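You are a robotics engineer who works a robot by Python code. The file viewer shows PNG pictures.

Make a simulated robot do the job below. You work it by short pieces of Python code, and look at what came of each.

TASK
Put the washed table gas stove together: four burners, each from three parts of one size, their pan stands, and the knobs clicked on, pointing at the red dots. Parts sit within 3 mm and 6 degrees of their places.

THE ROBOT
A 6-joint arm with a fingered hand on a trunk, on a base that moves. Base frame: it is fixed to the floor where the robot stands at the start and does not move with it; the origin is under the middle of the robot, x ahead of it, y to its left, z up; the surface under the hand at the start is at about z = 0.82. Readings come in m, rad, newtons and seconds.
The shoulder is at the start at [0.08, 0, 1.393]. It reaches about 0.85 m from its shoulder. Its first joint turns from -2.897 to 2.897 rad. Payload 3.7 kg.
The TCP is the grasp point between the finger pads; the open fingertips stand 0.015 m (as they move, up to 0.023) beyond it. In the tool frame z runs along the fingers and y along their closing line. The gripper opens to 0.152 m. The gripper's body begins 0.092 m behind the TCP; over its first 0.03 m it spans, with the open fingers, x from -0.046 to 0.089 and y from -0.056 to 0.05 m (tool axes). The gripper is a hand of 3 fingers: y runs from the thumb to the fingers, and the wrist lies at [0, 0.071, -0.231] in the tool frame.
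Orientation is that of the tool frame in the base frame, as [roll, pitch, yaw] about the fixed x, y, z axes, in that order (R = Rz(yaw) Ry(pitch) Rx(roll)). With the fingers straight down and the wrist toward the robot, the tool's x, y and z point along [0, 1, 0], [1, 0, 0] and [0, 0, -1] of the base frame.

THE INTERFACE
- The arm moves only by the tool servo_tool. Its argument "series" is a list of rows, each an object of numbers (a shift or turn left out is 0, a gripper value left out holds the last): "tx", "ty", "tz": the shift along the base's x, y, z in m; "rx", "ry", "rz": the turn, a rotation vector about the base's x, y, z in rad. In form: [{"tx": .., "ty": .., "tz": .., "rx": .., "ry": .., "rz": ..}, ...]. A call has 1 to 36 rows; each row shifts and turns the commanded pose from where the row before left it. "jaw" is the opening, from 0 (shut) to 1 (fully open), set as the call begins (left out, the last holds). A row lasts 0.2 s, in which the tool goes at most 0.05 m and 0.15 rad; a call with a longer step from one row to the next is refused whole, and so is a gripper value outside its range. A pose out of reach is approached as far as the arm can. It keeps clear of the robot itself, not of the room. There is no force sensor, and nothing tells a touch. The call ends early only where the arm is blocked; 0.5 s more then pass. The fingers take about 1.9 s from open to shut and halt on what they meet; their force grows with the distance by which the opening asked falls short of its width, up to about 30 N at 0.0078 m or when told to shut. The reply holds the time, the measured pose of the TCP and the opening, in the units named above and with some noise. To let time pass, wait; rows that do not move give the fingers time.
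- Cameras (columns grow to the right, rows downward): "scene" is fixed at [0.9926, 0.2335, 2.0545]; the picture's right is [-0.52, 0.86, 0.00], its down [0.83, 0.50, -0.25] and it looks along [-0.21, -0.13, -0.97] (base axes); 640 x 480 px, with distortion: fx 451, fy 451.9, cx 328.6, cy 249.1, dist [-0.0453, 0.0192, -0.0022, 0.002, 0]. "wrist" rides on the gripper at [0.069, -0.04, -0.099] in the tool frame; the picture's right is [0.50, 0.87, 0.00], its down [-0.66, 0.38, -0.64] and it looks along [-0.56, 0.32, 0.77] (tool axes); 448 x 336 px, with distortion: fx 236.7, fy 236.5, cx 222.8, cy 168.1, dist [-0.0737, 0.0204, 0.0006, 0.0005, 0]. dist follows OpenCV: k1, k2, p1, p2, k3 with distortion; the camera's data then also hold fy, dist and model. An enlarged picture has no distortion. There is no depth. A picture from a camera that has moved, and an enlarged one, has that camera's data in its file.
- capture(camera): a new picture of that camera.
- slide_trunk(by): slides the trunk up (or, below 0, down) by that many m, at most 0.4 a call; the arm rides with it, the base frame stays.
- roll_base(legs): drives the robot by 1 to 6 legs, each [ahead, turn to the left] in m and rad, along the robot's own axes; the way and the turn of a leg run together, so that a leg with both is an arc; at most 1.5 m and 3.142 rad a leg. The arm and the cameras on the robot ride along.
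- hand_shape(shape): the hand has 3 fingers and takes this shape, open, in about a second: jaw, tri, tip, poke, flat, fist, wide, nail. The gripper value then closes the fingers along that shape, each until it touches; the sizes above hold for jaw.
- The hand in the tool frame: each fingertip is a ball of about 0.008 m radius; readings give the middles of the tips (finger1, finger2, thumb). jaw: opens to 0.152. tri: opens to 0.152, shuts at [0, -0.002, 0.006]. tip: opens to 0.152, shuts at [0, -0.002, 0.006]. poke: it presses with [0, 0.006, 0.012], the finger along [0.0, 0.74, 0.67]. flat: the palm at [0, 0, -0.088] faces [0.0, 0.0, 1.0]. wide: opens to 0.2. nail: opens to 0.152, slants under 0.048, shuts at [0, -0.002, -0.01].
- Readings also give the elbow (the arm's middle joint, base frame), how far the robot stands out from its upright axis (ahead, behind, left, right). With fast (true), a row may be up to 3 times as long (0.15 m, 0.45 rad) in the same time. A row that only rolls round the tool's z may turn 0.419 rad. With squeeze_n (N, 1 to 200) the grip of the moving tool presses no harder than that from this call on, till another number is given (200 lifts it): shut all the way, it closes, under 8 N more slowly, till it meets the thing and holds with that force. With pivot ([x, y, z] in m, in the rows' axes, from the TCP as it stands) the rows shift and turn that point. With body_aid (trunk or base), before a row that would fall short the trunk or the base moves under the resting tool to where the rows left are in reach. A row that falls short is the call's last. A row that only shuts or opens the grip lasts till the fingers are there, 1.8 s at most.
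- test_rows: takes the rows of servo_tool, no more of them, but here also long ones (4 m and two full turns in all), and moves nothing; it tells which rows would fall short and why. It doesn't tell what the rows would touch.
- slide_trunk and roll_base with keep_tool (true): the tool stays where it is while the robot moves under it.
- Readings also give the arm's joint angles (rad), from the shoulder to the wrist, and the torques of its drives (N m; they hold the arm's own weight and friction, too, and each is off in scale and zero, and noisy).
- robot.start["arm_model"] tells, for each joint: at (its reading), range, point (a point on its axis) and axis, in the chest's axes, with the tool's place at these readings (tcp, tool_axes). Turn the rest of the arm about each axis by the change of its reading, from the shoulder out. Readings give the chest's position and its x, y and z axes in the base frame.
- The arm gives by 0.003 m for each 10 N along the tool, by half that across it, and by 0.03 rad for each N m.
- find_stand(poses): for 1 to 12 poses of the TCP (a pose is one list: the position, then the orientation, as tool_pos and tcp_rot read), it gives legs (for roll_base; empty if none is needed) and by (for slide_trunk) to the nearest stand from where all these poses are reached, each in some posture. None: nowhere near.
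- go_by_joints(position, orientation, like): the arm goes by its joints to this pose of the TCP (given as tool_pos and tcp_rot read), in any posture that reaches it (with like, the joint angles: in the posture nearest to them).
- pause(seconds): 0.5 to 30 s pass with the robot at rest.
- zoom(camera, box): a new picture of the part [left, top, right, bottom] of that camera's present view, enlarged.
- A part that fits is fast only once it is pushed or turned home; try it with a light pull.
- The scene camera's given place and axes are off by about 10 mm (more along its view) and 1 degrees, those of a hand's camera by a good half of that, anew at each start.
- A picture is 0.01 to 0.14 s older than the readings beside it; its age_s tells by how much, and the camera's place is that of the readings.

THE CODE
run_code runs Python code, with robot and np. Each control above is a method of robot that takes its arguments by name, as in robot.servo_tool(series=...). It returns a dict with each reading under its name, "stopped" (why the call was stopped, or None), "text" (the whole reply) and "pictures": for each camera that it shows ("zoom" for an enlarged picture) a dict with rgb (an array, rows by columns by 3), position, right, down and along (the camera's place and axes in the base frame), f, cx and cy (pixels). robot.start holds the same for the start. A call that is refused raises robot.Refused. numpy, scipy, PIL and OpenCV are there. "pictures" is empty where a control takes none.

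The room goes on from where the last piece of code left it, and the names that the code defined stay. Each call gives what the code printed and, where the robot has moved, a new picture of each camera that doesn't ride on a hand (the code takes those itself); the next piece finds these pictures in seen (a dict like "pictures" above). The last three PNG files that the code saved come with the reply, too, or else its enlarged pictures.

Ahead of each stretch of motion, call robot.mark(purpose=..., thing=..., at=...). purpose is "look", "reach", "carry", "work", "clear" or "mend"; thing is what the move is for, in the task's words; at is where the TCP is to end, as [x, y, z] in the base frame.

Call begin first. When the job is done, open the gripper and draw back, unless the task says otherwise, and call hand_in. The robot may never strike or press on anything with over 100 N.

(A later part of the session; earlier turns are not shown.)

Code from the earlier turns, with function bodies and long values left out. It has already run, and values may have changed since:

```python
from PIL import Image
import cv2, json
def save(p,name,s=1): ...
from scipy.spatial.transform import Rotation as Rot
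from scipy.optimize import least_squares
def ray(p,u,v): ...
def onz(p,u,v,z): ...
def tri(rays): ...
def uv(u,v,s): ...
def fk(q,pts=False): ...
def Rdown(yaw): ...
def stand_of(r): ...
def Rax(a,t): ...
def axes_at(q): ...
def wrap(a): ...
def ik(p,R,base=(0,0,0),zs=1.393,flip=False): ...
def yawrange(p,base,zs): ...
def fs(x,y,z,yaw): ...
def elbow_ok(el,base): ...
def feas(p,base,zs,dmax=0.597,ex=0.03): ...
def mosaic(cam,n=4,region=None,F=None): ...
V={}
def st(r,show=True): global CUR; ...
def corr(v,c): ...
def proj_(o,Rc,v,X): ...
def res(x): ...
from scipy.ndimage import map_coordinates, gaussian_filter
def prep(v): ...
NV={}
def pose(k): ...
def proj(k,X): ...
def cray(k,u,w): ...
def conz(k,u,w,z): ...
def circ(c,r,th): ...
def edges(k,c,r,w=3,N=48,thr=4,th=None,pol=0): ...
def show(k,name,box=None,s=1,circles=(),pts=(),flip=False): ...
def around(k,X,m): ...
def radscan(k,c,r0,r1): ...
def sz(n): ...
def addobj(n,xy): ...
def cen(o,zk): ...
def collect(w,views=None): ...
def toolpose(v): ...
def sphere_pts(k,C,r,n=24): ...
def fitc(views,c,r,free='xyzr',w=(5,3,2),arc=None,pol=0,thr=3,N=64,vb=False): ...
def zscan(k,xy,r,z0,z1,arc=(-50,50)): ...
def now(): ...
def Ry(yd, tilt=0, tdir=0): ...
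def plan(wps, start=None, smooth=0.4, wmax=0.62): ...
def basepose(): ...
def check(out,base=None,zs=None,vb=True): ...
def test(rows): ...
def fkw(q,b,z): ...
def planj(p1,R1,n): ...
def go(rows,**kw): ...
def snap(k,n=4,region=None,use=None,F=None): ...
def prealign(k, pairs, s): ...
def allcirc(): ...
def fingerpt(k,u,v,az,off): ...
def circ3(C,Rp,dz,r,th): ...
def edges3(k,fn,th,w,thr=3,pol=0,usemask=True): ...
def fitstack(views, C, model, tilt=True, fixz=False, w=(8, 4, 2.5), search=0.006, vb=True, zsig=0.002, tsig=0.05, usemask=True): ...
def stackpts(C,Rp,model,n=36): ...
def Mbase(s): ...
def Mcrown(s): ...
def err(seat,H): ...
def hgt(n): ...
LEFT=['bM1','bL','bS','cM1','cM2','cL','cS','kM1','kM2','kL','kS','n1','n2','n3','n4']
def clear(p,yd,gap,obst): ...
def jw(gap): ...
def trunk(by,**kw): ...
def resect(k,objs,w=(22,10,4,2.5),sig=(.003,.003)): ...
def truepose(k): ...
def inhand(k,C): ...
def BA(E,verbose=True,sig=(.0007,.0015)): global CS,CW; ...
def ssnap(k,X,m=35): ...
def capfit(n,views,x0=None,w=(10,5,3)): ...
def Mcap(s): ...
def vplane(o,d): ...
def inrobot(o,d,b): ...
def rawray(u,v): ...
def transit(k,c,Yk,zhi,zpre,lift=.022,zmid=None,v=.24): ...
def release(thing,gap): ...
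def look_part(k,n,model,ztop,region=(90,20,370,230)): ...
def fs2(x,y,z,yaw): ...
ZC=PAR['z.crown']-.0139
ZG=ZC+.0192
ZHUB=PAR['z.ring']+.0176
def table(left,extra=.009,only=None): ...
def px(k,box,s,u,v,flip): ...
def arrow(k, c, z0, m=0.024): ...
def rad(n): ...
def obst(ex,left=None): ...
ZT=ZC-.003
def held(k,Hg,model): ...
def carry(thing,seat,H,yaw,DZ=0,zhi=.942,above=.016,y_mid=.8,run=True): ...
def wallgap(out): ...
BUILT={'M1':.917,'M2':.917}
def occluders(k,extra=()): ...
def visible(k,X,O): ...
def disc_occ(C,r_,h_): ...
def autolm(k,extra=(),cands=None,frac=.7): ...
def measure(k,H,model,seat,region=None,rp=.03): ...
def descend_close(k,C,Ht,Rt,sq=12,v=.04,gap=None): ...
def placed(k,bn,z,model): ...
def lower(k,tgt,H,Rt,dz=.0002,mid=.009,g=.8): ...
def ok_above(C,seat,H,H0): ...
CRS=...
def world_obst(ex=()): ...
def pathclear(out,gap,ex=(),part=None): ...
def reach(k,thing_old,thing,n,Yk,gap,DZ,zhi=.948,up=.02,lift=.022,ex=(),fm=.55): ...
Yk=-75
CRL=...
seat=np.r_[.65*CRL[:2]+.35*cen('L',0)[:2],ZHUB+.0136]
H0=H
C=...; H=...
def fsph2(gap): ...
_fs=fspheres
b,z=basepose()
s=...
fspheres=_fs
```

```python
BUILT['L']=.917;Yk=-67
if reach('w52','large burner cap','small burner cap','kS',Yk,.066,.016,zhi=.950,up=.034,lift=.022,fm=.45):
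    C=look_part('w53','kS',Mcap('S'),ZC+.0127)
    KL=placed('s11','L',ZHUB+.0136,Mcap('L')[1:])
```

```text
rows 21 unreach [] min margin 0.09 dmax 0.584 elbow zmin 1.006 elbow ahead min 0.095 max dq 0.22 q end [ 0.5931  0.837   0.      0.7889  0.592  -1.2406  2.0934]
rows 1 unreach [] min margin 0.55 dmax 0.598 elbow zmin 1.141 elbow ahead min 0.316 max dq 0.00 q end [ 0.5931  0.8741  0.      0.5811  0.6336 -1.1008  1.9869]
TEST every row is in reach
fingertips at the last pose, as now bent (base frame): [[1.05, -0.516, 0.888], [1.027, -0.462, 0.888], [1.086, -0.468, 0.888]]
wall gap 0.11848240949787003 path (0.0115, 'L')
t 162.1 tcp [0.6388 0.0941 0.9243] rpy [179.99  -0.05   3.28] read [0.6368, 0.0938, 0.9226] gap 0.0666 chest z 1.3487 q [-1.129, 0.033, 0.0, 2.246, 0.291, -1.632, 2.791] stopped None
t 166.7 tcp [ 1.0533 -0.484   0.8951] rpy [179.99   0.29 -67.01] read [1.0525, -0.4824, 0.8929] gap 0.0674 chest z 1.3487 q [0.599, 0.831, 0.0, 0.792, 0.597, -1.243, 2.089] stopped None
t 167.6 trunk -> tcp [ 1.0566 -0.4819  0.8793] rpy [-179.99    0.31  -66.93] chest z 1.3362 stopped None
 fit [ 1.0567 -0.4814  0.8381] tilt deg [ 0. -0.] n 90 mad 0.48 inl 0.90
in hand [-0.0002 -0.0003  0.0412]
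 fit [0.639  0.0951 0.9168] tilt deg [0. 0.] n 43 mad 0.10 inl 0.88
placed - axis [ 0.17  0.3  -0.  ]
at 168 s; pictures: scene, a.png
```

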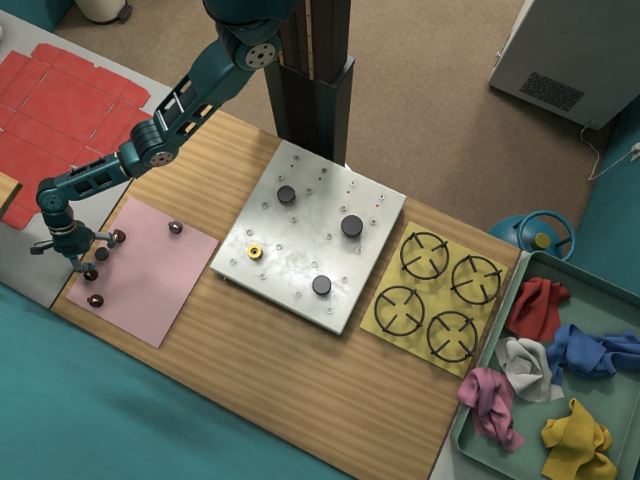

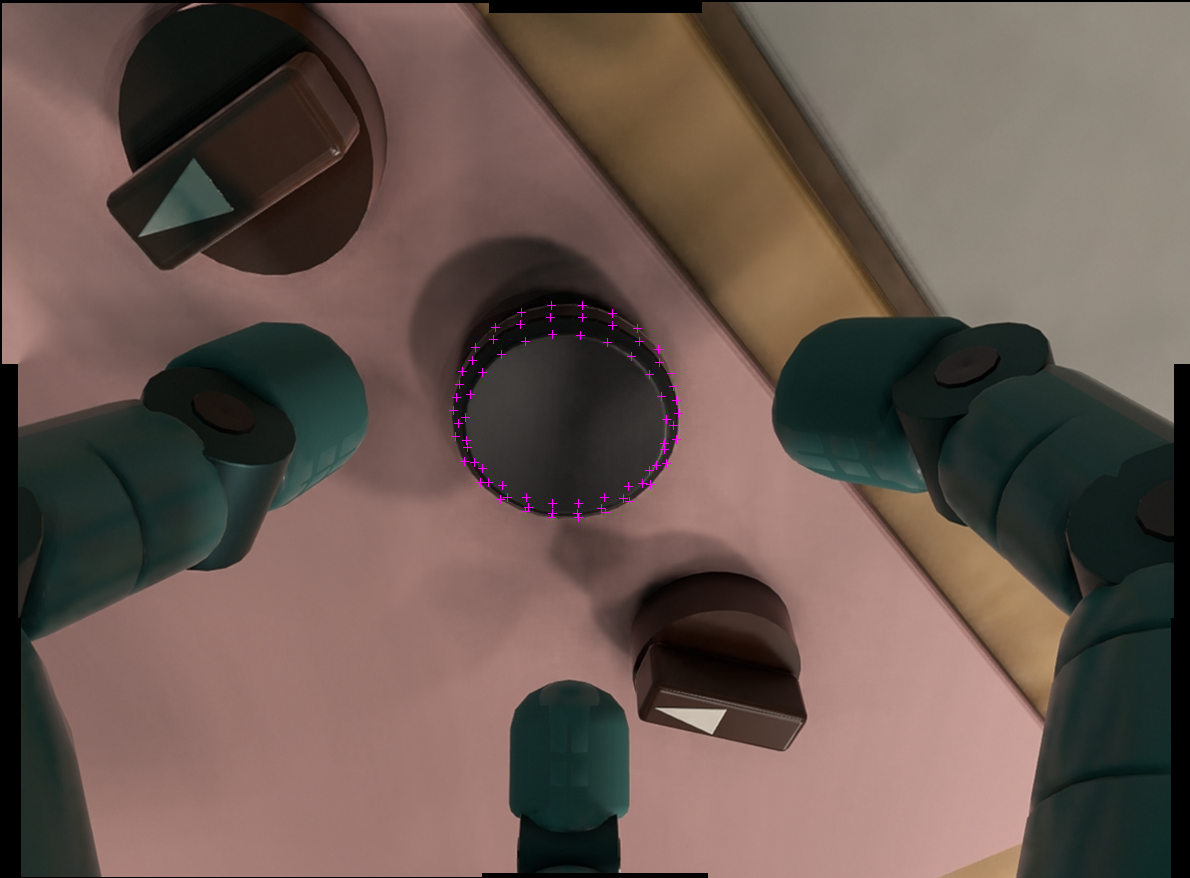

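```python
r=descend_close('w53',C,[0,0,.0068],Ry(Yk),gap=.0462,v=.035)
snap('w54',region=(90,20,370,230),use=set());p,R=truepose('w54');C,Rp=fitstack('w54',p+R@np.array([0,.001,.0066]),Mcap('S'),usemask=False);H=inhand('w54',C);print('in hand',H)
show('w54','a.png',s=1,pts=stackpts(C,Rp,Mcap('S'),24))
```

```text
rows 8 unreach [] min margin 0.50 dmax 0.601 elbow zmin 1.138 elbow ahead min 0.312 max dq 0.05 q end [ 0.5893  0.8902  0.      0.5327  0.6427 -1.0726  1.9685]
t 169.5 tcp [ 1.0544 -0.4822  0.8454] rpy [-179.95   -0.08  -67.46] read [1.0542, -0.4807, 0.8427] gap 0.0469 chest z 1.3363 q [0.593, 0.857, 0.0, 0.599, 0.632, -1.094, 1.993] stopped None
[0.28, 19.45, 0.82, 4.6, 0.54, 0.35, -0.05]
t 170.8 tcp [ 1.0538 -0.4815  0.8453] rpy [-179.9    -0.23  -67.54] read [1.0527, -0.4818, 0.8433] gap 0.0372 chest z 1.3362 q [0.593, 0.855, 0.0, 0.6, 0.632, -1.093, 1.991] stopped None
[[0.0219, 0.012, 0.0062], [-0.0219, 0.0126, 0.005], [-0.0001, -0.0264, 0.0057]] [0.12, 19.41, 0.82, 5.43, 0.68, 0.22, 0.12]
 fit [ 1.0547 -0.4814  0.8393] tilt deg [-0.59  1.18] n 79 mad 0.54 inl 0.86
in hand [ 0.0002 -0.0008  0.006 ]
at 171 s; pictures: scene, a.png
```

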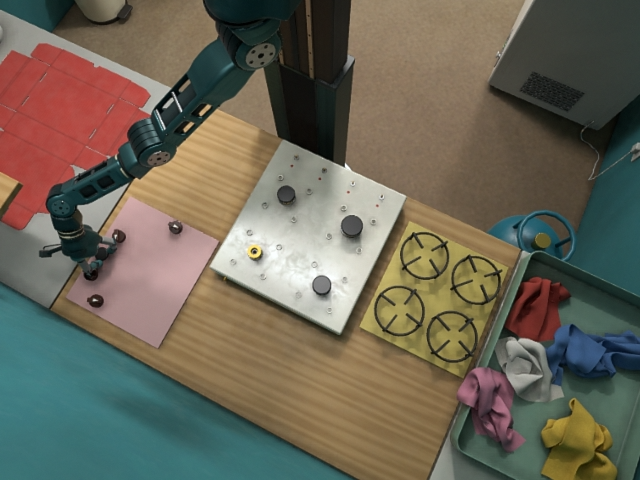

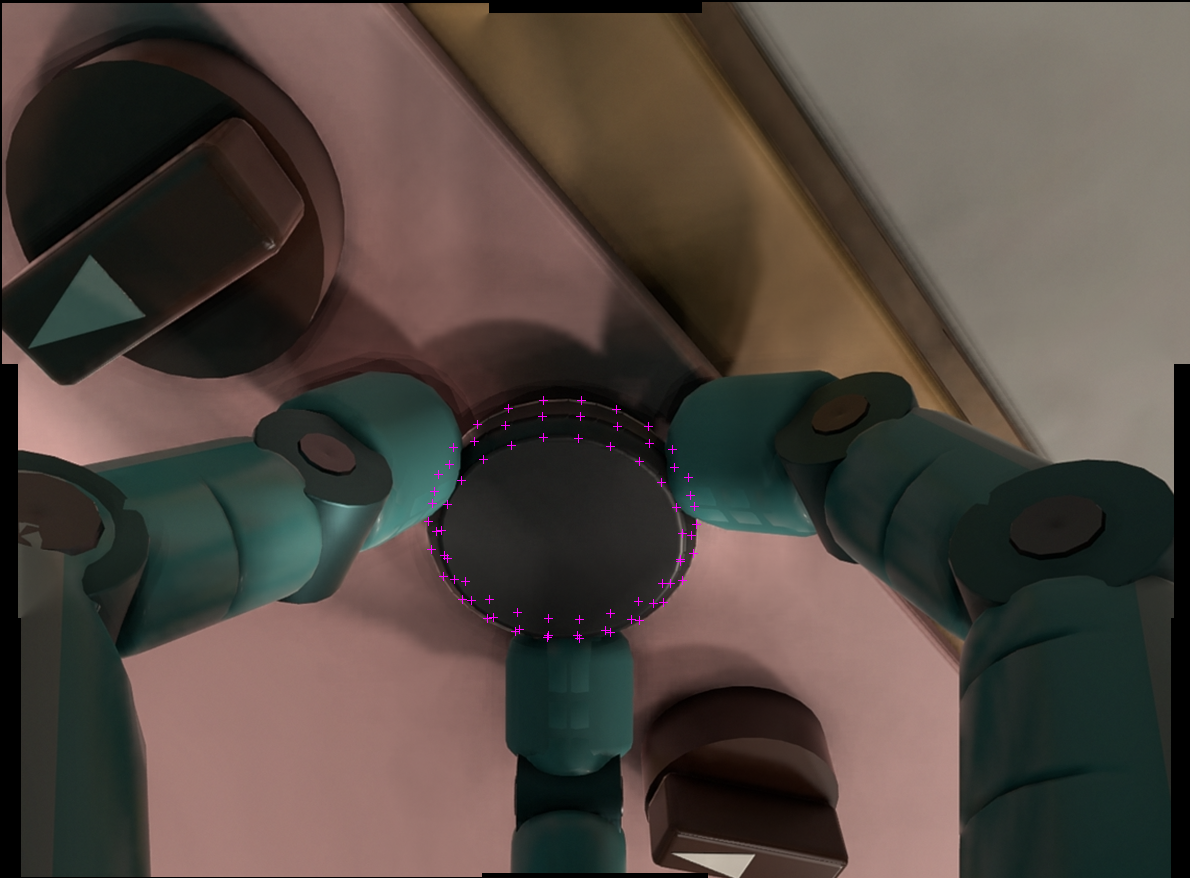

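```python
LEFT.remove('kS');seat=np.r_[.65*CRS[:2]+.35*cen('S',0)[:2],ZHUB+.0136];H0=H
if carry('small burner cap',seat,H,-26,zhi=.942,above=.014):
    C,H=measure('w55',H,Mcap('S'),seat,rp=.021)
    if ok_above(C,seat,H,H0):
        r=lower('w55',seat,H,Ry(-26),dz=0)
        C,H=measure('w56',H,Mcap('S'),seat,rp=.021)
```

```text
rows 16 unreach [] min margin 0.10 dmax 0.597 elbow zmin 1.001 elbow ahead min 0.151 max dq 0.22 q end [-0.2136  0.1107  0.      2.2753  0.5373 -1.8483  2.5643]
TEST every row is in reach
fingertips at the last pose, as now bent (base frame): [[0.847, -0.112, 0.929], [0.808, -0.093, 0.93], [0.844, -0.067, 0.929]]
t 174.5 tcp [ 0.834  -0.0924  0.936 ] rpy [-179.91    0.12  -25.78] read [0.8323, -0.0922, 0.9354] gap 0.0368 chest z 1.3362 q [-0.211, 0.105, 0.0, 2.276, 0.541, -1.845, 2.559] stopped None
 landmarks ['M1c', 'M1d', 'Sa', 'Sb', 'Sc', 'Sd']
 resect w55 world shift mm [0.17 0.81 0.42] rot mrad [-0.14  0.24 -0.09] n 256 mad 0.17
 fit [ 0.8348 -0.0908  0.9304] tilt deg [ 0.2  -0.31] n 64 mad 0.29 inl 0.81
 in hand [ 0.0003 -0.001   0.006 ] part-seat [ 1.48  0.48 13.63]
t 175.8 tcp [ 0.8322 -0.0917  0.9223] rpy [179.99   0.15 -25.74] read [0.8304, -0.0916, 0.9212] gap 0.0368 chest z 1.3362 q [-0.209, 0.075, 0.0, 2.25, 0.536, -1.799, 2.529] stopped None
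[0.47, 7.01, 0.85, 5.0, 0.47, 0.5, 0.06]
 landmarks ['M1c', 'M1d', 'Sa', 'Sb', 'Sc', 'Sd']
 resect w56 world shift mm [ 0.54 -0.45  0.54] rot mrad [ 0.69 -0.18 -0.03] n 270 mad 0.19
 fit [ 0.8331 -0.0913  0.9165] tilt deg [-0.17 -0.84] n 68 mad 0.64 inl 0.72
 in hand [-0.     -0.0009  0.0063] part-seat [-0.28 -0.   -0.27]
at 176 s; pictures: scene, a.png
```

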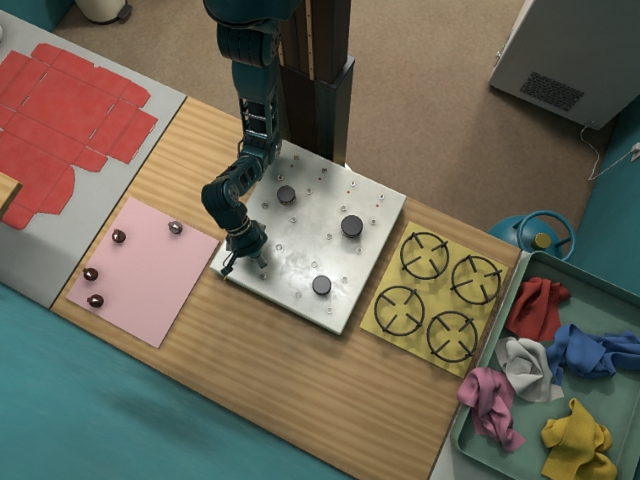

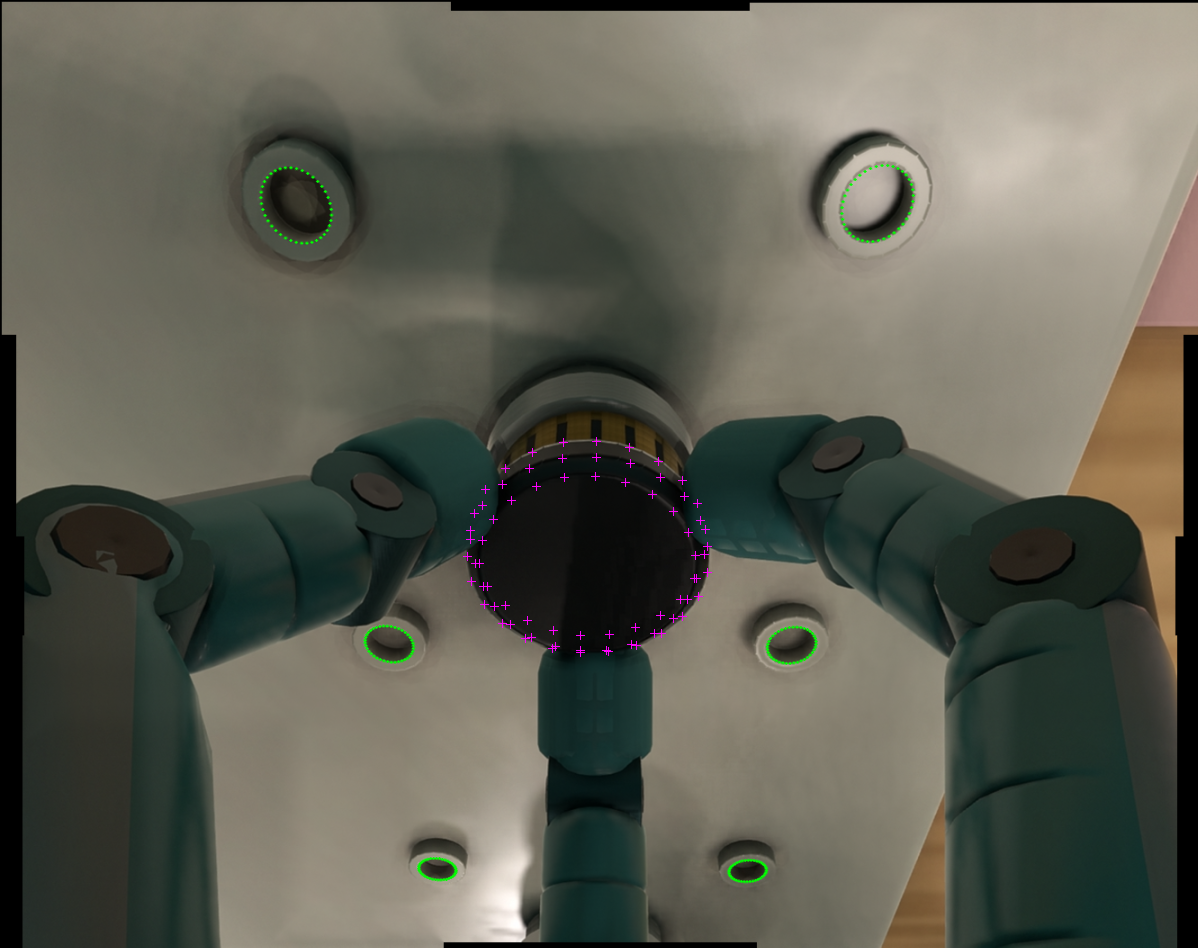

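```python
BUILT['S']=.917
snap('s12',6,(365,222,512,372),use=set())
# top-down rectified view at the height of the bars
def topdown(k,c,z,m,res=.00025):
    g=np.arange(-m,m,res);Y_,X=np.meshgrid(-g,-g);Pw=np.stack([X+c[0],Y_+c[1],np.full_like(X,z)],-1);q=proj(k,Pw).astype(np.float32)
    return cv2.remap(V[k]['rgb'],q[...,0],q[...,1],cv2.INTER_CUBIC)
Image.fromarray(np.clip(topdown('s12',(.67,.385),ZC+.05,.17,.0003)*1.5,0,255).astype(np.uint8)).save('a.png')
Image.fromarray(np.clip(V['w0']['rgb'][380:850,450:950]*2.2,0,255).astype(np.uint8)[::-1,::-1]).resize((1250,1175),Image.LANCZOS).save('b.png')
```

```text
at 176 s; pictures: a.png, b.png
```

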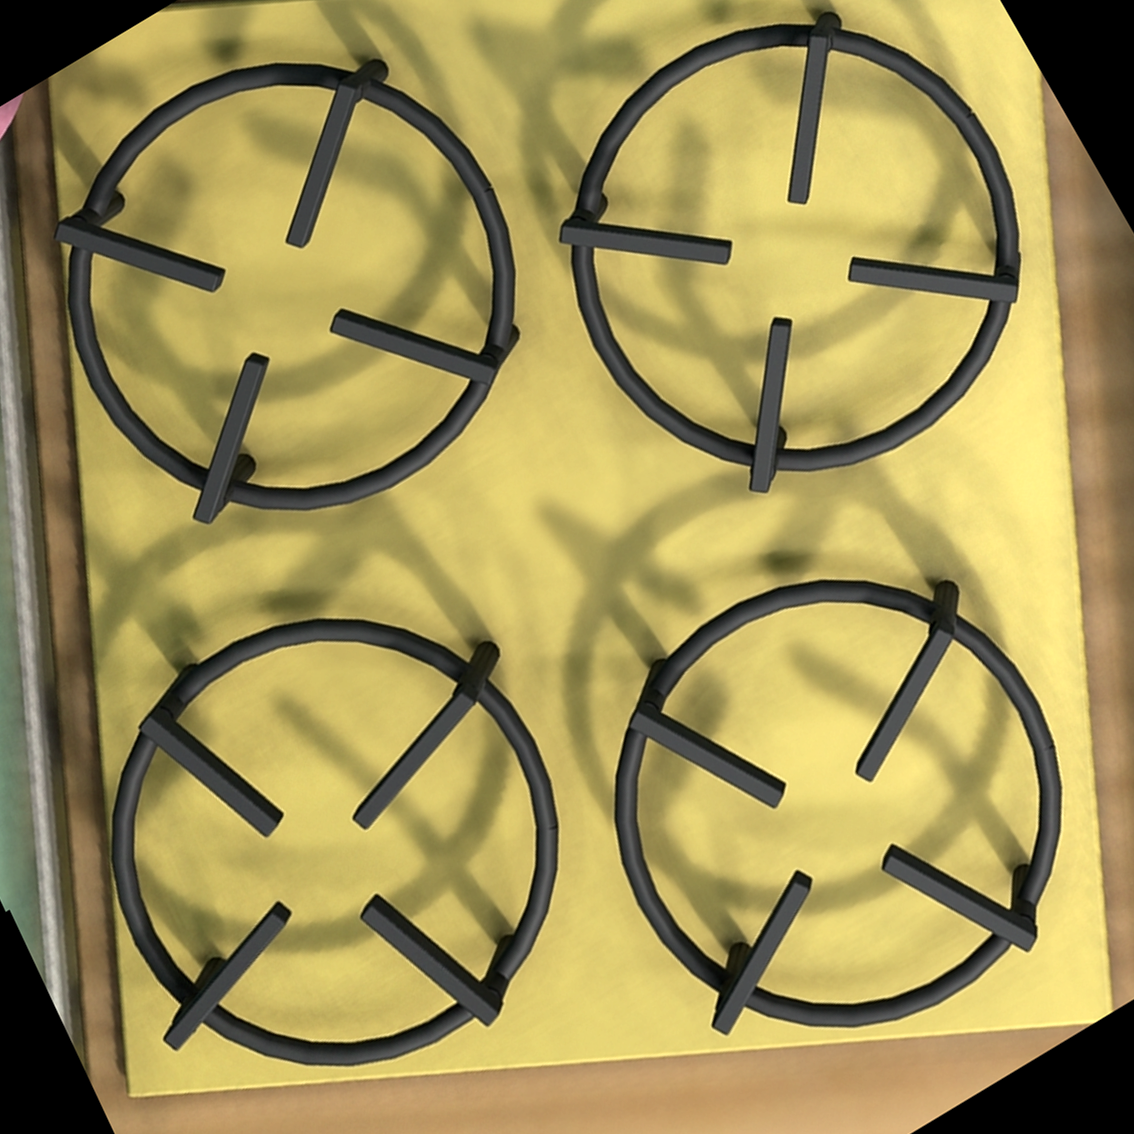

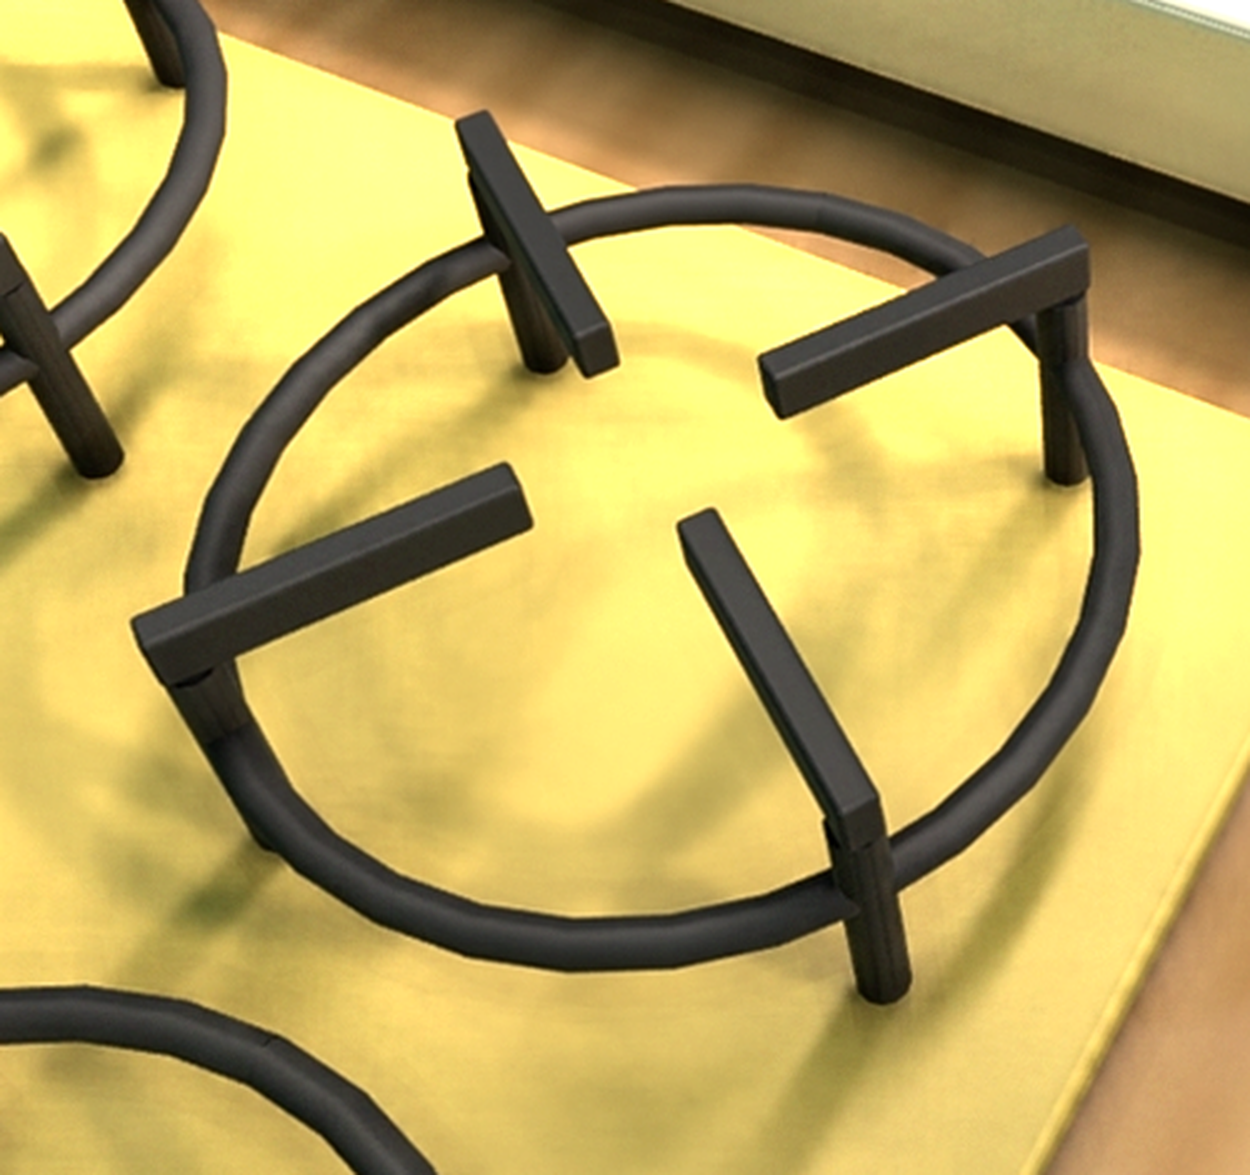

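```python
G=dict(R=.065,rw=.0033,zr=.03,rl=.004,bw=.003,zt=.054,zb=.046,ri=.018,ro=.069)
GK=list(G)
def stand_prims(g):
    th=np.arange(96)*2*np.pi/96
    P_=[np.c_[g['R']*np.cos(th),g['R']*np.sin(th),np.full(96,g['zr'])]];T_=[np.c_[-np.sin(th),np.cos(th),0*th]];r_=[np.full(96,g['rw'])]
    for j in range(4):
        a=j*np.pi/2;zz=np.linspace(.002,g['zb']-.002,12);P_.append(np.c_[np.full(12,g['R']*np.cos(a)),np.full(12,g['R']*np.sin(a)),zz]);T_.append(np.tile([0,0,1.],(12,1)));r_.append(np.full(12,g['rl']))
    return np.vstack(P_),np.vstack(T_),np.concatenate(r_)
BOXE=[(ax,s1,s2) for ax in range(3) for s1 in(-1,1) for s2 in(-1,1)]
def stand_contour(g,o):
    # o: camera in the stand's frame. returns points, outward 3D dirs, tangents, valid
    P_,T_,r_=stand_prims(g);n=np.cross(T_,P_-o);n/=np.linalg.norm(n,axis=1)[:,None]
    X=[P_+n*r_[:,None],P_-n*r_[:,None]];N=[n,-n];T=[T_,T_];ok=[np.ones(2*len(P_),bool)]
    for j in range(4):
        Rj=Rax([0,0,1],j*np.pi/2);ol=Rj.T@o
        a0=np.arctan2(ol[1],ol[0]-g['R'])+np.radians([-40,-15,15,40]);e=np.c_[np.cos(a0),np.sin(a0),0*a0]
        X.append((np.array([g['R'],0,0])+e*g['rl'])@Rj.T);N.append((e+[0,0,-1])@Rj.T);T.append(np.c_[-e[:,1],e[:,0],0*a0]@Rj.T);ok.append(np.ones(4,bool))
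        c=np.array([(g['ri']+g['ro'])/2,0,(g['zt']+g['zb'])/2]);h=np.array([(g['ro']-g['ri'])/2,g['bw'],(g['zt']-g['zb'])/2])
        for ax,s1,s2 in BOXE:
            i1,i2=[i for i in range(3) if i!=ax];m=9 if ax==0 else 2
            Q=np.tile(c,(m,1));Q[:,ax]+=np.linspace(-1,1,m)*h[ax]*(.9 if ax==0 else .35);Q[:,i1]+=s1*h[i1];Q[:,i2]+=s2*h[i2]
            f1=s1*(ol[i1]-Q[0,i1])>0;f2=s2*(ol[i2]-Q[0,i2])>0
            nn=np.zeros(3);nn[i1]=s1;nn[i2]=s2
            X.append(Q@Rj.T);N.append(np.tile(Rj@nn,(m,1)));T.append(np.tile(Rj[:,ax],(m,1)));ok.append(np.full(m,f1!=f2))
    return np.vstack(X),np.vstack(N),np.vstack(T),np.concatenate(ok)
def SR(x): return Rot.from_rotvec([x[4],x[5],0]).as_matrix()@Rax([0,0,1],x[3])
def stand_mask(k,xs,g):
    v=V[k];M=np.zeros(v['rgb'].shape[:2],np.uint8);o,Rc=pose(k)
    for x in xs:
        Rs=SR(x);W_=lambda Q:x[:3]+Q@Rs.T
        def hull(Q):
            Q=W_(Q)
            if ((Q-o)@Rc)[:,2].min()<.02: return
            cv2.fillConvexPoly(M,cv2.convexHull(np.clip(proj(k,Q),-5000,5000).astype(np.float32)).astype(np.int32),1)
        a=np.arange(10)*np.pi/5;th=np.arange(49)*2*np.pi/48
        sec=[np.c_[(g['R']+g['rw']*np.cos(a))*np.cos(t),(g['R']+g['rw']*np.cos(a))*np.sin(t),g['zr']+g['rw']*np.sin(a)] for t in th]
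        for s1,s2 in zip(sec[:-1],sec[1:]): hull(np.vstack([s1,s2]))
        for j in range(4):
            Rj=Rax([0,0,1],j*np.pi/2)
            hull(np.vstack([np.c_[g['R']+g['rl']*np.cos(a),g['rl']*np.sin(a),np.full(10,zz)] for zz in(0,g['zb'])])@Rj.T)
            hull(np.array([[xx,yy_,zz] for xx in(g['ri'],g['ro']) for yy_ in(-g['bw'],g['bw']) for zz in(g['zb'],g['zt'])])@Rj.T)
    return M
def stand_edges(k,x,g,w,others=(),occ=None,thr=3,zmin=-1):
    v=prep(V[k]);o,Rc=pose(k);Rs=SR(x);X,N,T,ok=stand_contour(g,Rs.T@(o-x[:3]));ok&=X[:,2]>zmin;X=x[:3]+X@Rs.T;N=N@Rs.T;T=T@Rs.T
    ok&=((X-o)@Rc)[:,2]>.02
    p=proj(k,X);t=proj(k,X+T*1e-4)-p;n=np.c_[t[:,1],-t[:,0]];n/=np.linalg.norm(n,axis=1)[:,None]+1e-12
    n*=np.sign(((proj(k,X+N*1e-4)-p)*n).sum(1))[:,None]
    Hh,Ww=v['rgb'].shape[:2];ok&=(p[:,0]>w+6)&(p[:,0]<Ww-w-7)&(p[:,1]>w+6)&(p[:,1]<Hh-w-7)
    if occ is not None: ok&=visible(k,X,occ)
    M=stand_mask(k,[x,*others],g);idx=np.where(ok)[0]
    for s_ in (2.5,w+2):
        q=(p[idx]+n[idx]*s_).round().astype(int);idx=idx[(M[q[:,1],q[:,0]]==0)&(v['rgb'][q[:,1],q[:,0]].max(1)>0)]
    s=np.arange(-w-.5,w+.51,.25);Q=p[idx][:,None]+n[idx][:,None]*s[None,:,None]
    I=np.log(8+map_coordinates(v['g'][...,0],[Q[...,1],Q[...,0]],order=1));I2=map_coordinates(v['g'][...,0],[Q[...,1],Q[...,0]],order=1)
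    Gd=I2[:,4:]-I2[:,:-4];Gl=I[:,4:]-I[:,:-4];s=s[2:-2];j=(Gd*Gl*(Gd>0)).argmax(1);gm=Gd[np.arange(len(j)),j];good=(j>0)&(j<len(s)-1)&(gm>thr)
    Gw=np.clip(Gd-.6*gm[:,None],0,None)*(abs(s[None]-s[j][:,None])<1.8);ss=(Gw*s).sum(1)/np.maximum(Gw.sum(1),1e-9)
    return idx[good],(p[idx]+n[idx]*ss[:,None])[good],n[idx][good]
def stand_res(k,x,g,idx,q,n):
    o,_=pose(k);Rs=SR(x);X=stand_contour(g,Rs.T@(o-x[:3]))[0][idx];return ((proj(k,x[:3]+X@Rs.T)-q)*n).sum(1)
def rob(e,c=.8): return np.sign(e)*np.sqrt(np.log1p((e/c)**2))*c/2
def td2w(u,v,c=(.67,.385),m=.17,res=.0003): return np.array([c[0]+m-v*res,c[1]+m-u*res])
SX={}
for n,(a,b_) in dict(A=((865,777),(803,875)),B=((361,826),(284,907)),C=((797,201),(782,320)),D=((296,244),(259,356))).items(): pass
for n,(e1,e2) in dict(A=((942,622),(720,1030)),B=((472,692),(171,1047)),C=((820,38),(759,489)),D=((352,87),(202,520))).items():
    a,b_=td2w(*e1),td2w(*e2);d=a-b_;SX[n]=np.r_[(a+b_)/2,ZC,np.arctan2(d[1],d[0]),0,0]
VW={'A':['s12','w0'],'B':['s12','w0'],'C':['s12','w0'],'D':['s12']}
for w in (9,6,4,2.5,2.5):
    E=[]
    for n in SX:
        for k in VW[n]: E.append((n,k,*stand_edges(k,SX[n],G,w,[SX[m] for m in SX if m!=n],occluders(k) if k[0]=='w' and 'rd' in V[k] else None) ))
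        V['w0']['rd']=robot.start
    def unpack(y):
        g=dict(zip(GK,y[:9]));return g,{n:np.r_[y[10+3*i:12+3*i],y[9],y[12+3*i],0,0] for i,n in enumerate(SX)}
    y0=np.r_[[G[q] for q in GK],SX['A'][2],np.concatenate([SX[n][[0,1,3]] for n in SX])]
    def rs(y):
        g,xs=unpack(y);return np.concatenate([rob(stand_res(k,xs[n],g,*e),.8 if w<5 else 3) for n,k,*e in E]+[(y-y0)[:10]/.003])
    s=least_squares(rs,y0,x_scale=.001,max_nfev=8);G,SX=unpack(s.x)
print({q:round(v*1000,2) for q,v in G.items()},'z0-ZC',SX['A'][2]-ZC)
for n,k,*e in E: e_=stand_res(k,SX[n],G,*e);print(n,k,len(e_),'mad %.2f'%np.median(abs(e_)),SX[n][:2],round(np.degrees(SX[n][3]),2))
def show_stand(k,name,xs,box=None,s=1,gain=1.6,extra=()):
    o,Rc=pose(k);pts=list(extra)
    v=dict(V[k]);v['rgb']=np.clip(v['rgb']*gain,0,255).astype(np.uint8);V['_t']=v;NV['_t']=NV.get(k,np.zeros(6))
    cs=[]
    for x in xs:
        Rs=SR(x);X,_,_,ok=stand_contour(G,Rs.T@(o-x[:3]));X=x[:3]+X[ok]@Rs.T;cs+=[(p_,0) for p_ in X if (p_-o)@Rc[:,2]>.02]
    show('_t',name,box,s,circles=cs,pts=pts)
show_stand('w0','a.png',SX.values(),(400,0,1400,930),1.2)
```

```text
{'R': 64.85, 'rw': 3.38, 'zr': 28.32, 'rl': 3.93, 'bw': 2.83, 'zt': 53.84, 'zb': 44.88, 'ri': 18.23, 'ro': 68.84} z0-ZC 0.0013212040950408843
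A s12 319 mad 0.21 [0.5925 0.3049] -29.55
A w0 309 mad 0.26 [0.5925 0.3049] -29.55
B s12 323 mad 0.25 [0.5806 0.4585] -40.52
B w0 199 mad 0.36 [0.5806 0.4585] -40.52
C s12 313 mad 0.23 [0.762  0.3181] -7.56
C w0 117 mad 0.22 [0.762  0.3181] -7.56
D s12 316 mad 0.22 [0.7501 0.4718] -18.57
at 176 s; pictures: a.png
```

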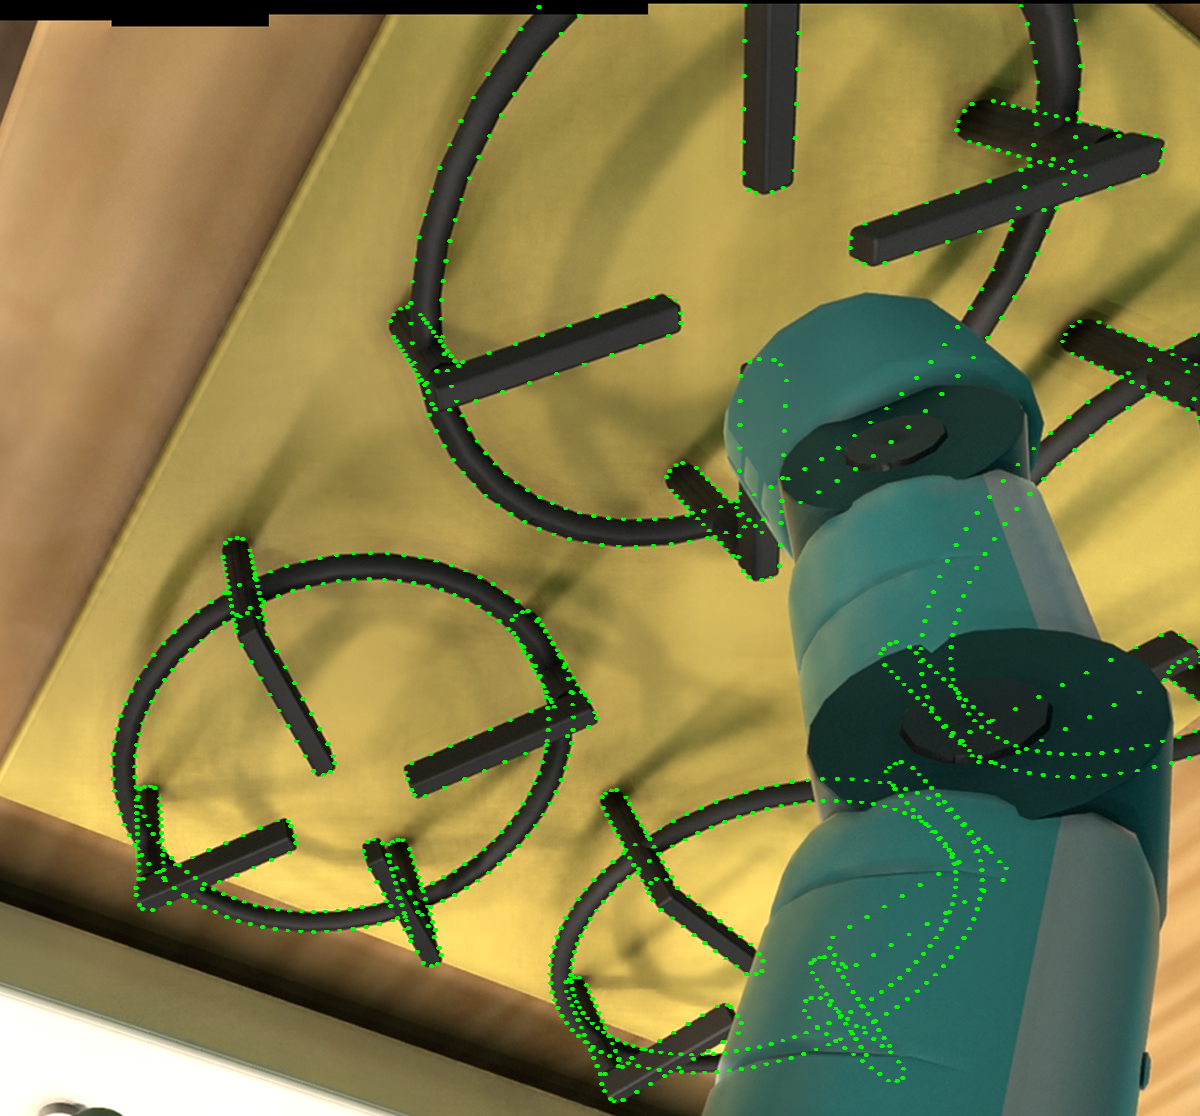

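```python
V['sb']=mosaic('scene',3,(420,230,640,480));show('sb','a.png',s=1.3)
TH={n:np.degrees(SX[n][3]) for n in SX};ZP=ZC+.0296+.003;ZPL=.878+.0296+.003
def ring_clear(n,yd,left,gap=.150):
    S=fspheres(gap);best=9
    for az in np.radians([yd-30,yd+90,yd+210]):
        X=np.r_[SX[n][:2],ZP]+np.stack([S[:,0]*np.cos(az),S[:,0]*np.sin(az),-S[:,1]],-1)
        for m in left:
            if m==n: continue
            d=np.hypot(np.hypot(*(X[:,:2]-SX[m][:2]).T)-.065,X[:,2]-ZC-.0296)-.0034-S[:,2];best=min(best,d.min())
            for j in range(4):
                a=SX[m][3]+j*np.pi/2;L_=SX[m][:2]+.065*np.array([np.cos(a),np.sin(a)])
                d=np.hypot(np.hypot(*(X[:,:2]-L_).T),np.clip(X[:,2]-ZC-.055,0,None))-.005-S[:,2];best=min(best,d.min())
    return best
for n,left in [('A','ABCD'),('C','ABCD'),('C','BCD'),('A','ABD'),('B','BD'),('D','BD')]:
    print(n,left,[(round(y),round(1000*ring_clear(n,y,left))) for y in np.arange(-3,7)*30+(TH[n]+15)%30])
```

```text
A ABCD [(-75, 9), (-45, 38), (-15, 1), (15, -5), (45, 9), (75, 38), (105, 1), (135, -5), (165, 9), (195, 38)]
C ABCD [(-83, 16), (-53, 24), (-23, 7), (7, -8), (37, 16), (67, 24), (97, 7), (127, -8), (157, 16), (187, 24)]
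C BCD [(-83, 16), (-53, 50), (-23, 9), (7, -8), (37, 16), (67, 50), (97, 9), (127, -8), (157, 16), (187, 50)]
A ABD [(-75, 27), (-45, 38), (-15, 1), (15, -5), (45, 27), (75, 38), (105, 1), (135, -5), (165, 27), (195, 38)]
B BD [(-86, 7), (-56, 25), (-26, 65), (4, 27), (34, 7), (64, 25), (94, 65), (124, 27), (154, 7), (184, 25)]
D BD [(-64, 37), (-34, 9), (-4, 18), (26, 56), (56, 37), (86, 9), (116, 18), (146, 56), (176, 37), (206, 9)]
at 176 s; pictures: a.png
```

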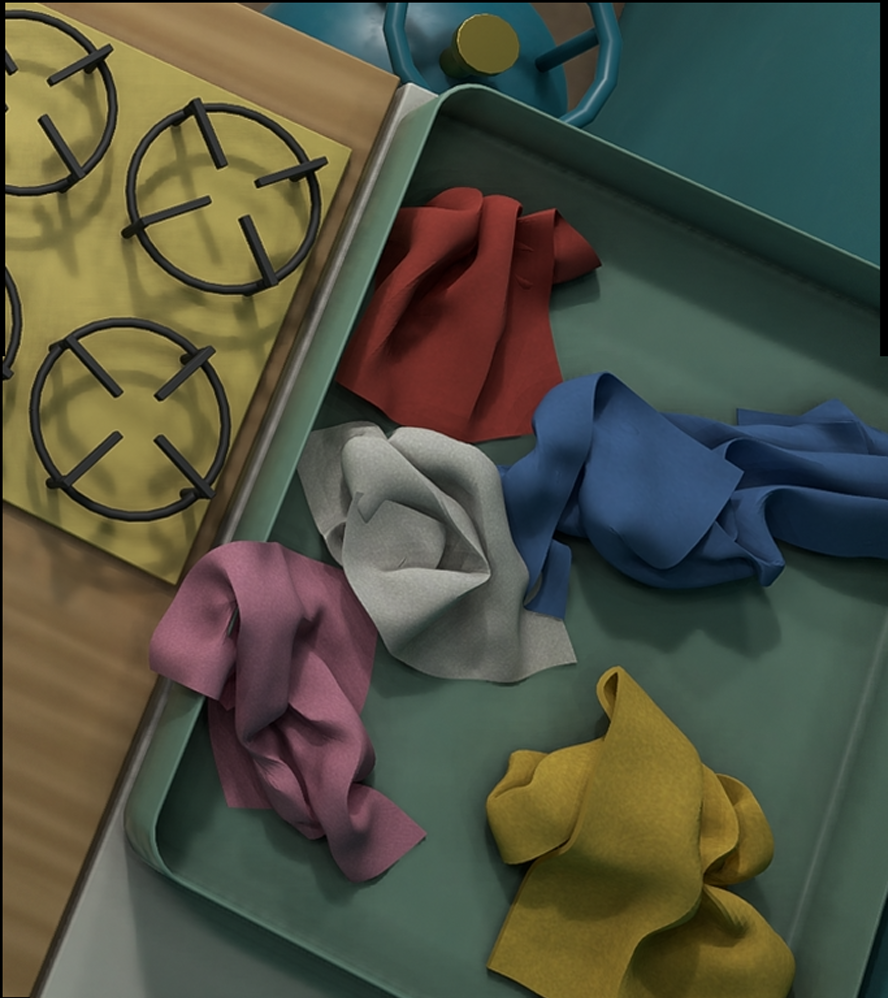

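```python
print('bin base',[conz('sb',*uv(*q,1.3),ZT) for q in[(385,160),(240,510)]],'rim at .91',[conz('sb',*uv(*q,1.3),.91) for q in[(415,160),(262,535)]],'pink',[conz('sb',*uv(*q,1.3),.9) for q in[(215,548),(150,655)]])
def okpose(p,yd,base,zs):
    s=ik(p,Ry(yd),base,zs)
    if not s or s[3]>.597 or s[0][6]<0 or s[2][2]<1.01 or elbow_ok(s[2],base)<.03: return -1
    return s[1]
PICKY={'A':[-45,-15,45,75],'C':[-53,-23,37,67],'B':[-26,4,34,64],'D':[-34,-4,26,56]}
GOOD={'A':[-45,45,75],'C':[-53,-23,37,67],'B':[-26,34,64],'D':[-4,26,56]}
def options(n,bn,base,zs):
    res_=[]
    for y0 in GOOD[n]:
        y0=y0+((TH[n]+15-y0+15)%30-15)
        m0=min(okpose(np.r_[SX[n][:2],z_],y0,base,zs) for z_ in(ZP,.965))
        if m0<.08: continue
        for j in range(-3,2):
            y1=y0+49.4-TH[n]+90*j
            m1=min(okpose(cen(bn,z_),y1,base,zs) for z_ in(ZPL,.965))
            if m1>.08: res_.append((round(min(m0,m1),2),round(y0),round(y1)))
    return sorted(res_,reverse=True)
import itertools
found=[]
for hd in (0.3,.7,1.0):
  for bx in (.2,.25,.3):
    for by in (0.0,.07,.14):
      for zs in (1.35,1.39,1.43,1.47):
        base=(bx,by,hd);O={(n,bn):options(n,bn,base,zs) for n in 'ABCD' for bn in('M1','S','L','M2')}
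        best=None
        for perm in itertools.permutations(('M1','S','L','M2')):
            if all(O[n,bn] for n,bn in zip('ABCD',perm)):
                sc_=min(O[n,bn][0][0] for n,bn in zip('ABCD',perm))
                if best is None or sc_>best[0]: best=(sc_,[(n,bn,O[n,bn][0][1:]) for n,bn in zip('ABCD',perm)])
        if best: found.append((best[0],base,zs,best[1]))
for f in sorted(found,key=lambda f:-f[0])[:25]: print(f)
```

```text
bin base [array([0.4845, 0.553 , 0.8229]), array([0.7602, 0.5717, 0.8229])] rim at .91 [array([0.5093, 0.5476, 0.91  ]), array([0.7828, 0.5665, 0.91  ])] pink [array([0.8039, 0.5471, 0.9   ]), array([0.8839, 0.5409, 0.9   ])]
(0.19, (0.3, 0.14, 1.0), 1.43, [('A', 'L', (-45, -56)), ('B', 'M1', (-26, -116)), ('C', 'S', (-53, -86)), ('D', 'M2', (-4, -26))])
(0.14, (0.25, 0.14, 0.3), 1.43, [('A', 'M1', (-45, -56)), ('B', 'L', (34, -56)), ('C', 'S', (-53, -86)), ('D', 'M2', (-4, -26))])
(0.12, (0.25, 0.14, 0.7), 1.39, [('A', 'L', (-45, -56)), ('B', 'M1', (-26, -116)), ('C', 'S', (-53, -86)), ('D', 'M2', (-4, -26))])
(0.12, (0.3, 0.14, 1.0), 1.39, [('A', 'L', (-45, -56)), ('B', 'M1', (-26, -116)), ('C', 'S', (-53, -86)), ('D', 'M2', (-4, -26))])
(0.09, (0.25, 0.14, 0.3), 1.39, [('A', 'S', (-45, -56)), ('B', 'M1', (-26, -116)), ('C', 'L', (-23, -56)), ('D', 'M2', (-4, -26))])
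(0.08, (0.3, 0.07, 1.0), 1.43, [('A', 'M1', (-45, -56)), ('B', 'S', (34, -56)), ('C', 'L', (-23, -56)), ('D', 'M2', (-4, -26))])
at 176 s; pictures: none, as the robot has not moved
```

```python
found=[]
for hd in (.9,1.15):
  for bx in (.24,.28,.32):
    for by in (.06,.10,.14,.18):
      for zs in (1.40,1.43,1.46):
        base=(bx,by,hd);O={(n,bn):options(n,bn,base,zs) for n in 'ABCD' for bn in('M1','S','L','M2')}
        for perm in itertools.permutations(('M1','S','L','M2')):
            if all(O[n,bn] for n,bn in zip('ABCD',perm)):
                sc_=min(O[n,bn][0][0] for n,bn in zip('ABCD',perm))
                found.append((sc_,base,zs,[(n,bn,O[n,bn][0]) for n,bn in zip('ABCD',perm)]))
for f in sorted(found,key=lambda f:-f[0])[:22]: print(f)
```

```text
(0.2, (0.32, 0.1, 1.15), 1.46, [('A', 'L', (0.22, -45, -56)), ('B', 'M2', (0.21, 34, -56)), ('C', 'S', (0.22, -53, -86)), ('D', 'M1', (0.2, -4, -116))])
(0.2, (0.32, 0.1, 1.15), 1.46, [('A', 'M2', (0.22, -45, -56)), ('B', 'L', (0.21, 34, -56)), ('C', 'S', (0.22, -53, -86)), ('D', 'M1', (0.2, -4, -116))])
(0.18, (0.28, 0.14, 0.9), 1.4, [('A', 'L', (0.18, -45, -56)), ('B', 'M2', (0.18, -26, -26)), ('C', 'M1', (0.25, -53, -86)), ('D', 'S', (0.19, 26, -86))])
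(0.18, (0.28, 0.14, 0.9), 1.4, [('A', 'L', (0.18, -45, -56)), ('B', 'M2', (0.18, -26, -26)), ('C', 'S', (0.25, -53, -86)), ('D', 'M1', (0.19, 26, -86))])
(0.17, (0.28, 0.14, 0.9), 1.4, [('A', 'L', (0.18, -45, -56)), ('B', 'M1', (0.17, -26, -116)), ('C', 'S', (0.25, -53, -86)), ('D', 'M2', (0.25, -4, -26))])
(0.17, (0.28, 0.14, 0.9), 1.4, [('A', 'L', (0.18, -45, -56)), ('B', 'M1', (0.17, -26, -116)), ('C', 'M2', (0.34, -23, -56)), ('D', 'S', (0.19, 26, -86))])
(0.17, (0.28, 0.14, 0.9), 1.4, [('A', 'M2', (0.19, -45, -56)), ('B', 'M1', (0.17, -26, -116)), ('C', 'S', (0.25, -53, -86)), ('D', 'L', (0.19, 26, -86))])
(0.17, (0.28, 0.14, 0.9), 1.4, [('A', 'M2', (0.19, -45, -56)), ('B', 'M1', (0.17, -26, -116)), ('C', 'L', (0.25, -53, -86)), ('D', 'S', (0.19, 26, -86))])
(0.14, (0.28, 0.1, 0.9), 1.43, [('A', 'M1', (0.19, -45, -56)), ('B', 'L', (0.14, 34, -56)), ('C', 'S', (0.2, -53, -86)), ('D', 'M2', (0.35, -4, -26))])
(0.14, (0.28, 0.1, 0.9), 1.43, [('A', 'L', (0.19, -45, -56)), ('B', 'M1', (0.14, 34, -56)), ('C', 'S', (0.2, -53, -86)), ('D', 'M2', (0.35, -4, -26))])
(0.13, (0.28, 0.14, 0.9), 1.4, [('A', 'M1', (0.13, -45, -56)), ('B', 'M2', (0.18, -26, -26)), ('C', 'S', (0.25, -53, -86)), ('D', 'L', (0.19, 26, -86))])
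(0.13, (0.28, 0.14, 0.9), 1.4, [('A', 'M1', (0.13, -45, -56)), ('B', 'M2', (0.18, -26, -26)), ('C', 'L', (0.25, -53, -86)), ('D', 'S', (0.19, 26, -86))])
(0.13, (0.32, 0.1, 1.15), 1.43, [('A', 'L', (0.19, -45, -56)), ('B', 'M2', (0.13, 34, -56)), ('C', 'S', (0.2, -53, -86)), ('D', 'M1', (0.18, -4, -116))])
(0.13, (0.32, 0.1, 1.15), 1.43, [('A', 'M2', (0.19, -45, -56)), ('B', 'L', (0.13, 34, -56)), ('C', 'S', (0.2, -53, -86)), ('D', 'M1', (0.18, -4, -116))])
(0.13, (0.32, 0.1, 1.15), 1.46, [('A', 'L', (0.22, -45, -56)), ('B', 'M1', (0.13, -26, -116)), ('C', 'S', (0.22, -53, -86)), ('D', 'M2', (0.37, -4, -26))])
(0.12, (0.28, 0.1, 0.9), 1.43, [('A', 'L', (0.19, -45, -56)), ('B', 'M2', (0.14, 34, -56)), ('C', 'S', (0.2, -53, -86)), ('D', 'M1', (0.12, -4, -116))])
(0.12, (0.28, 0.1, 0.9), 1.43, [('A', 'M2', (0.19, -45, -56)), ('B', 'L', (0.14, 34, -56)), ('C', 'S', (0.2, -53, -86)), ('D', 'M1', (0.12, -4, -116))])
(0.1, (0.28, 0.1, 0.9), 1.4, [('A', 'S', (0.16, -45, -56)), ('B', 'M1', (0.1, -26, -116)), ('C', 'L', (0.23, -23, -56)), ('D', 'M2', (0.28, -4, -26))])
(0.1, (0.28, 0.1, 0.9), 1.4, [('A', 'S', (0.16, -45, -56)), ('B', 'M2', (0.11, -26, -26)), ('C', 'L', (0.23, -23, -56)), ('D', 'M1', (0.1, -4, -116))])
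(0.1, (0.28, 0.1, 0.9), 1.4, [('A', 'L', (0.16, -45, -56)), ('B', 'M1', (0.1, -26, -116)), ('C', 'S', (0.39, -23, -56)), ('D', 'M2', (0.28, -4, -26))])
(0.1, (0.28, 0.1, 0.9), 1.4, [('A', 'L', (0.16, -45, -56)), ('B', 'M2', (0.11, -26, -26)), ('C', 'S', (0.39, -23, -56)), ('D', 'M1', (0.1, -4, -116))])
(0.1, (0.28, 0.06, 1.15), 1.4, [('A', 'S', (0.1, -45, -56)), ('B', 'L', (0.12, 34, -56)), ('C', 'M1', (0.13, -53, -86)), ('D', 'M2', (0.34, -4, -26))])
at 176 s; pictures: none, as the robot has not moved
```

```python
print([(round(y),round(1000*ring_clear('B',y,'ABCD'))) for y in np.arange(-2,3)*30+(TH['B']+15)%30])
release('small burner cap',.054)
r=trunk(.094)
b,z=basepose();tgt=np.array([.30,.12]);hd=1.1
u0=np.array([np.cos(b[2]),np.sin(b[2])]);u1=np.array([np.cos(hd),np.sin(hd)]);t=np.linalg.solve(np.c_[u0,u1],tgt-np.array(b[:2]));print(t)
robot.mark(purpose='reach',thing='pan stand',at=[float(SX['B'][0]),float(SX['B'][1]),float(ZP)])
r=st(robot.roll_base(legs=[[float(t[0]),0],[0,float(hd-b[2])],[float(t[1]),0]]));print(basepose())
KS=placed('s13','S',ZHUB+.0136,Mcap('S')[1:])
```

```text
[(-56, -9), (-26, 12), (4, 27), (34, 7), (64, -9)]
t 177.3 tcp [ 0.8321 -0.0917  0.9223] rpy [-179.99    0.14  -25.73] read [0.8304, -0.0916, 0.9211] gap 0.0525 chest z 1.3362 q [-0.209, 0.075, 0.0, 2.25, 0.536, -1.798, 2.527] stopped None
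t 179.0 trunk -> tcp [ 0.8312 -0.0925  1.0164] rpy [-179.95    0.1   -25.78] chest z 1.427 stopped None
[-0.3331  0.3975]
t 186.2 pos [0.3622, 0.5098, 1.0161] rot [-179.91    0.     35.47] gap 0.0546 base [0.2992, 0.1183, 1.098] chest z 1.426 q [-0.209, 0.08, 0.0, 2.26, 0.538, -1.812, 2.536] stopped None
((0.2971, 0.1154, 1.0995460020257044), 1.426)
 fit [ 0.8334 -0.091   0.9168] tilt deg [ 0. -0.] n 41 mad 0.07 inl 0.90
placed - axis [-0.34 -0.16 -0.  ]
at 186 s; pictures: scene, 1082_zoom.png
```

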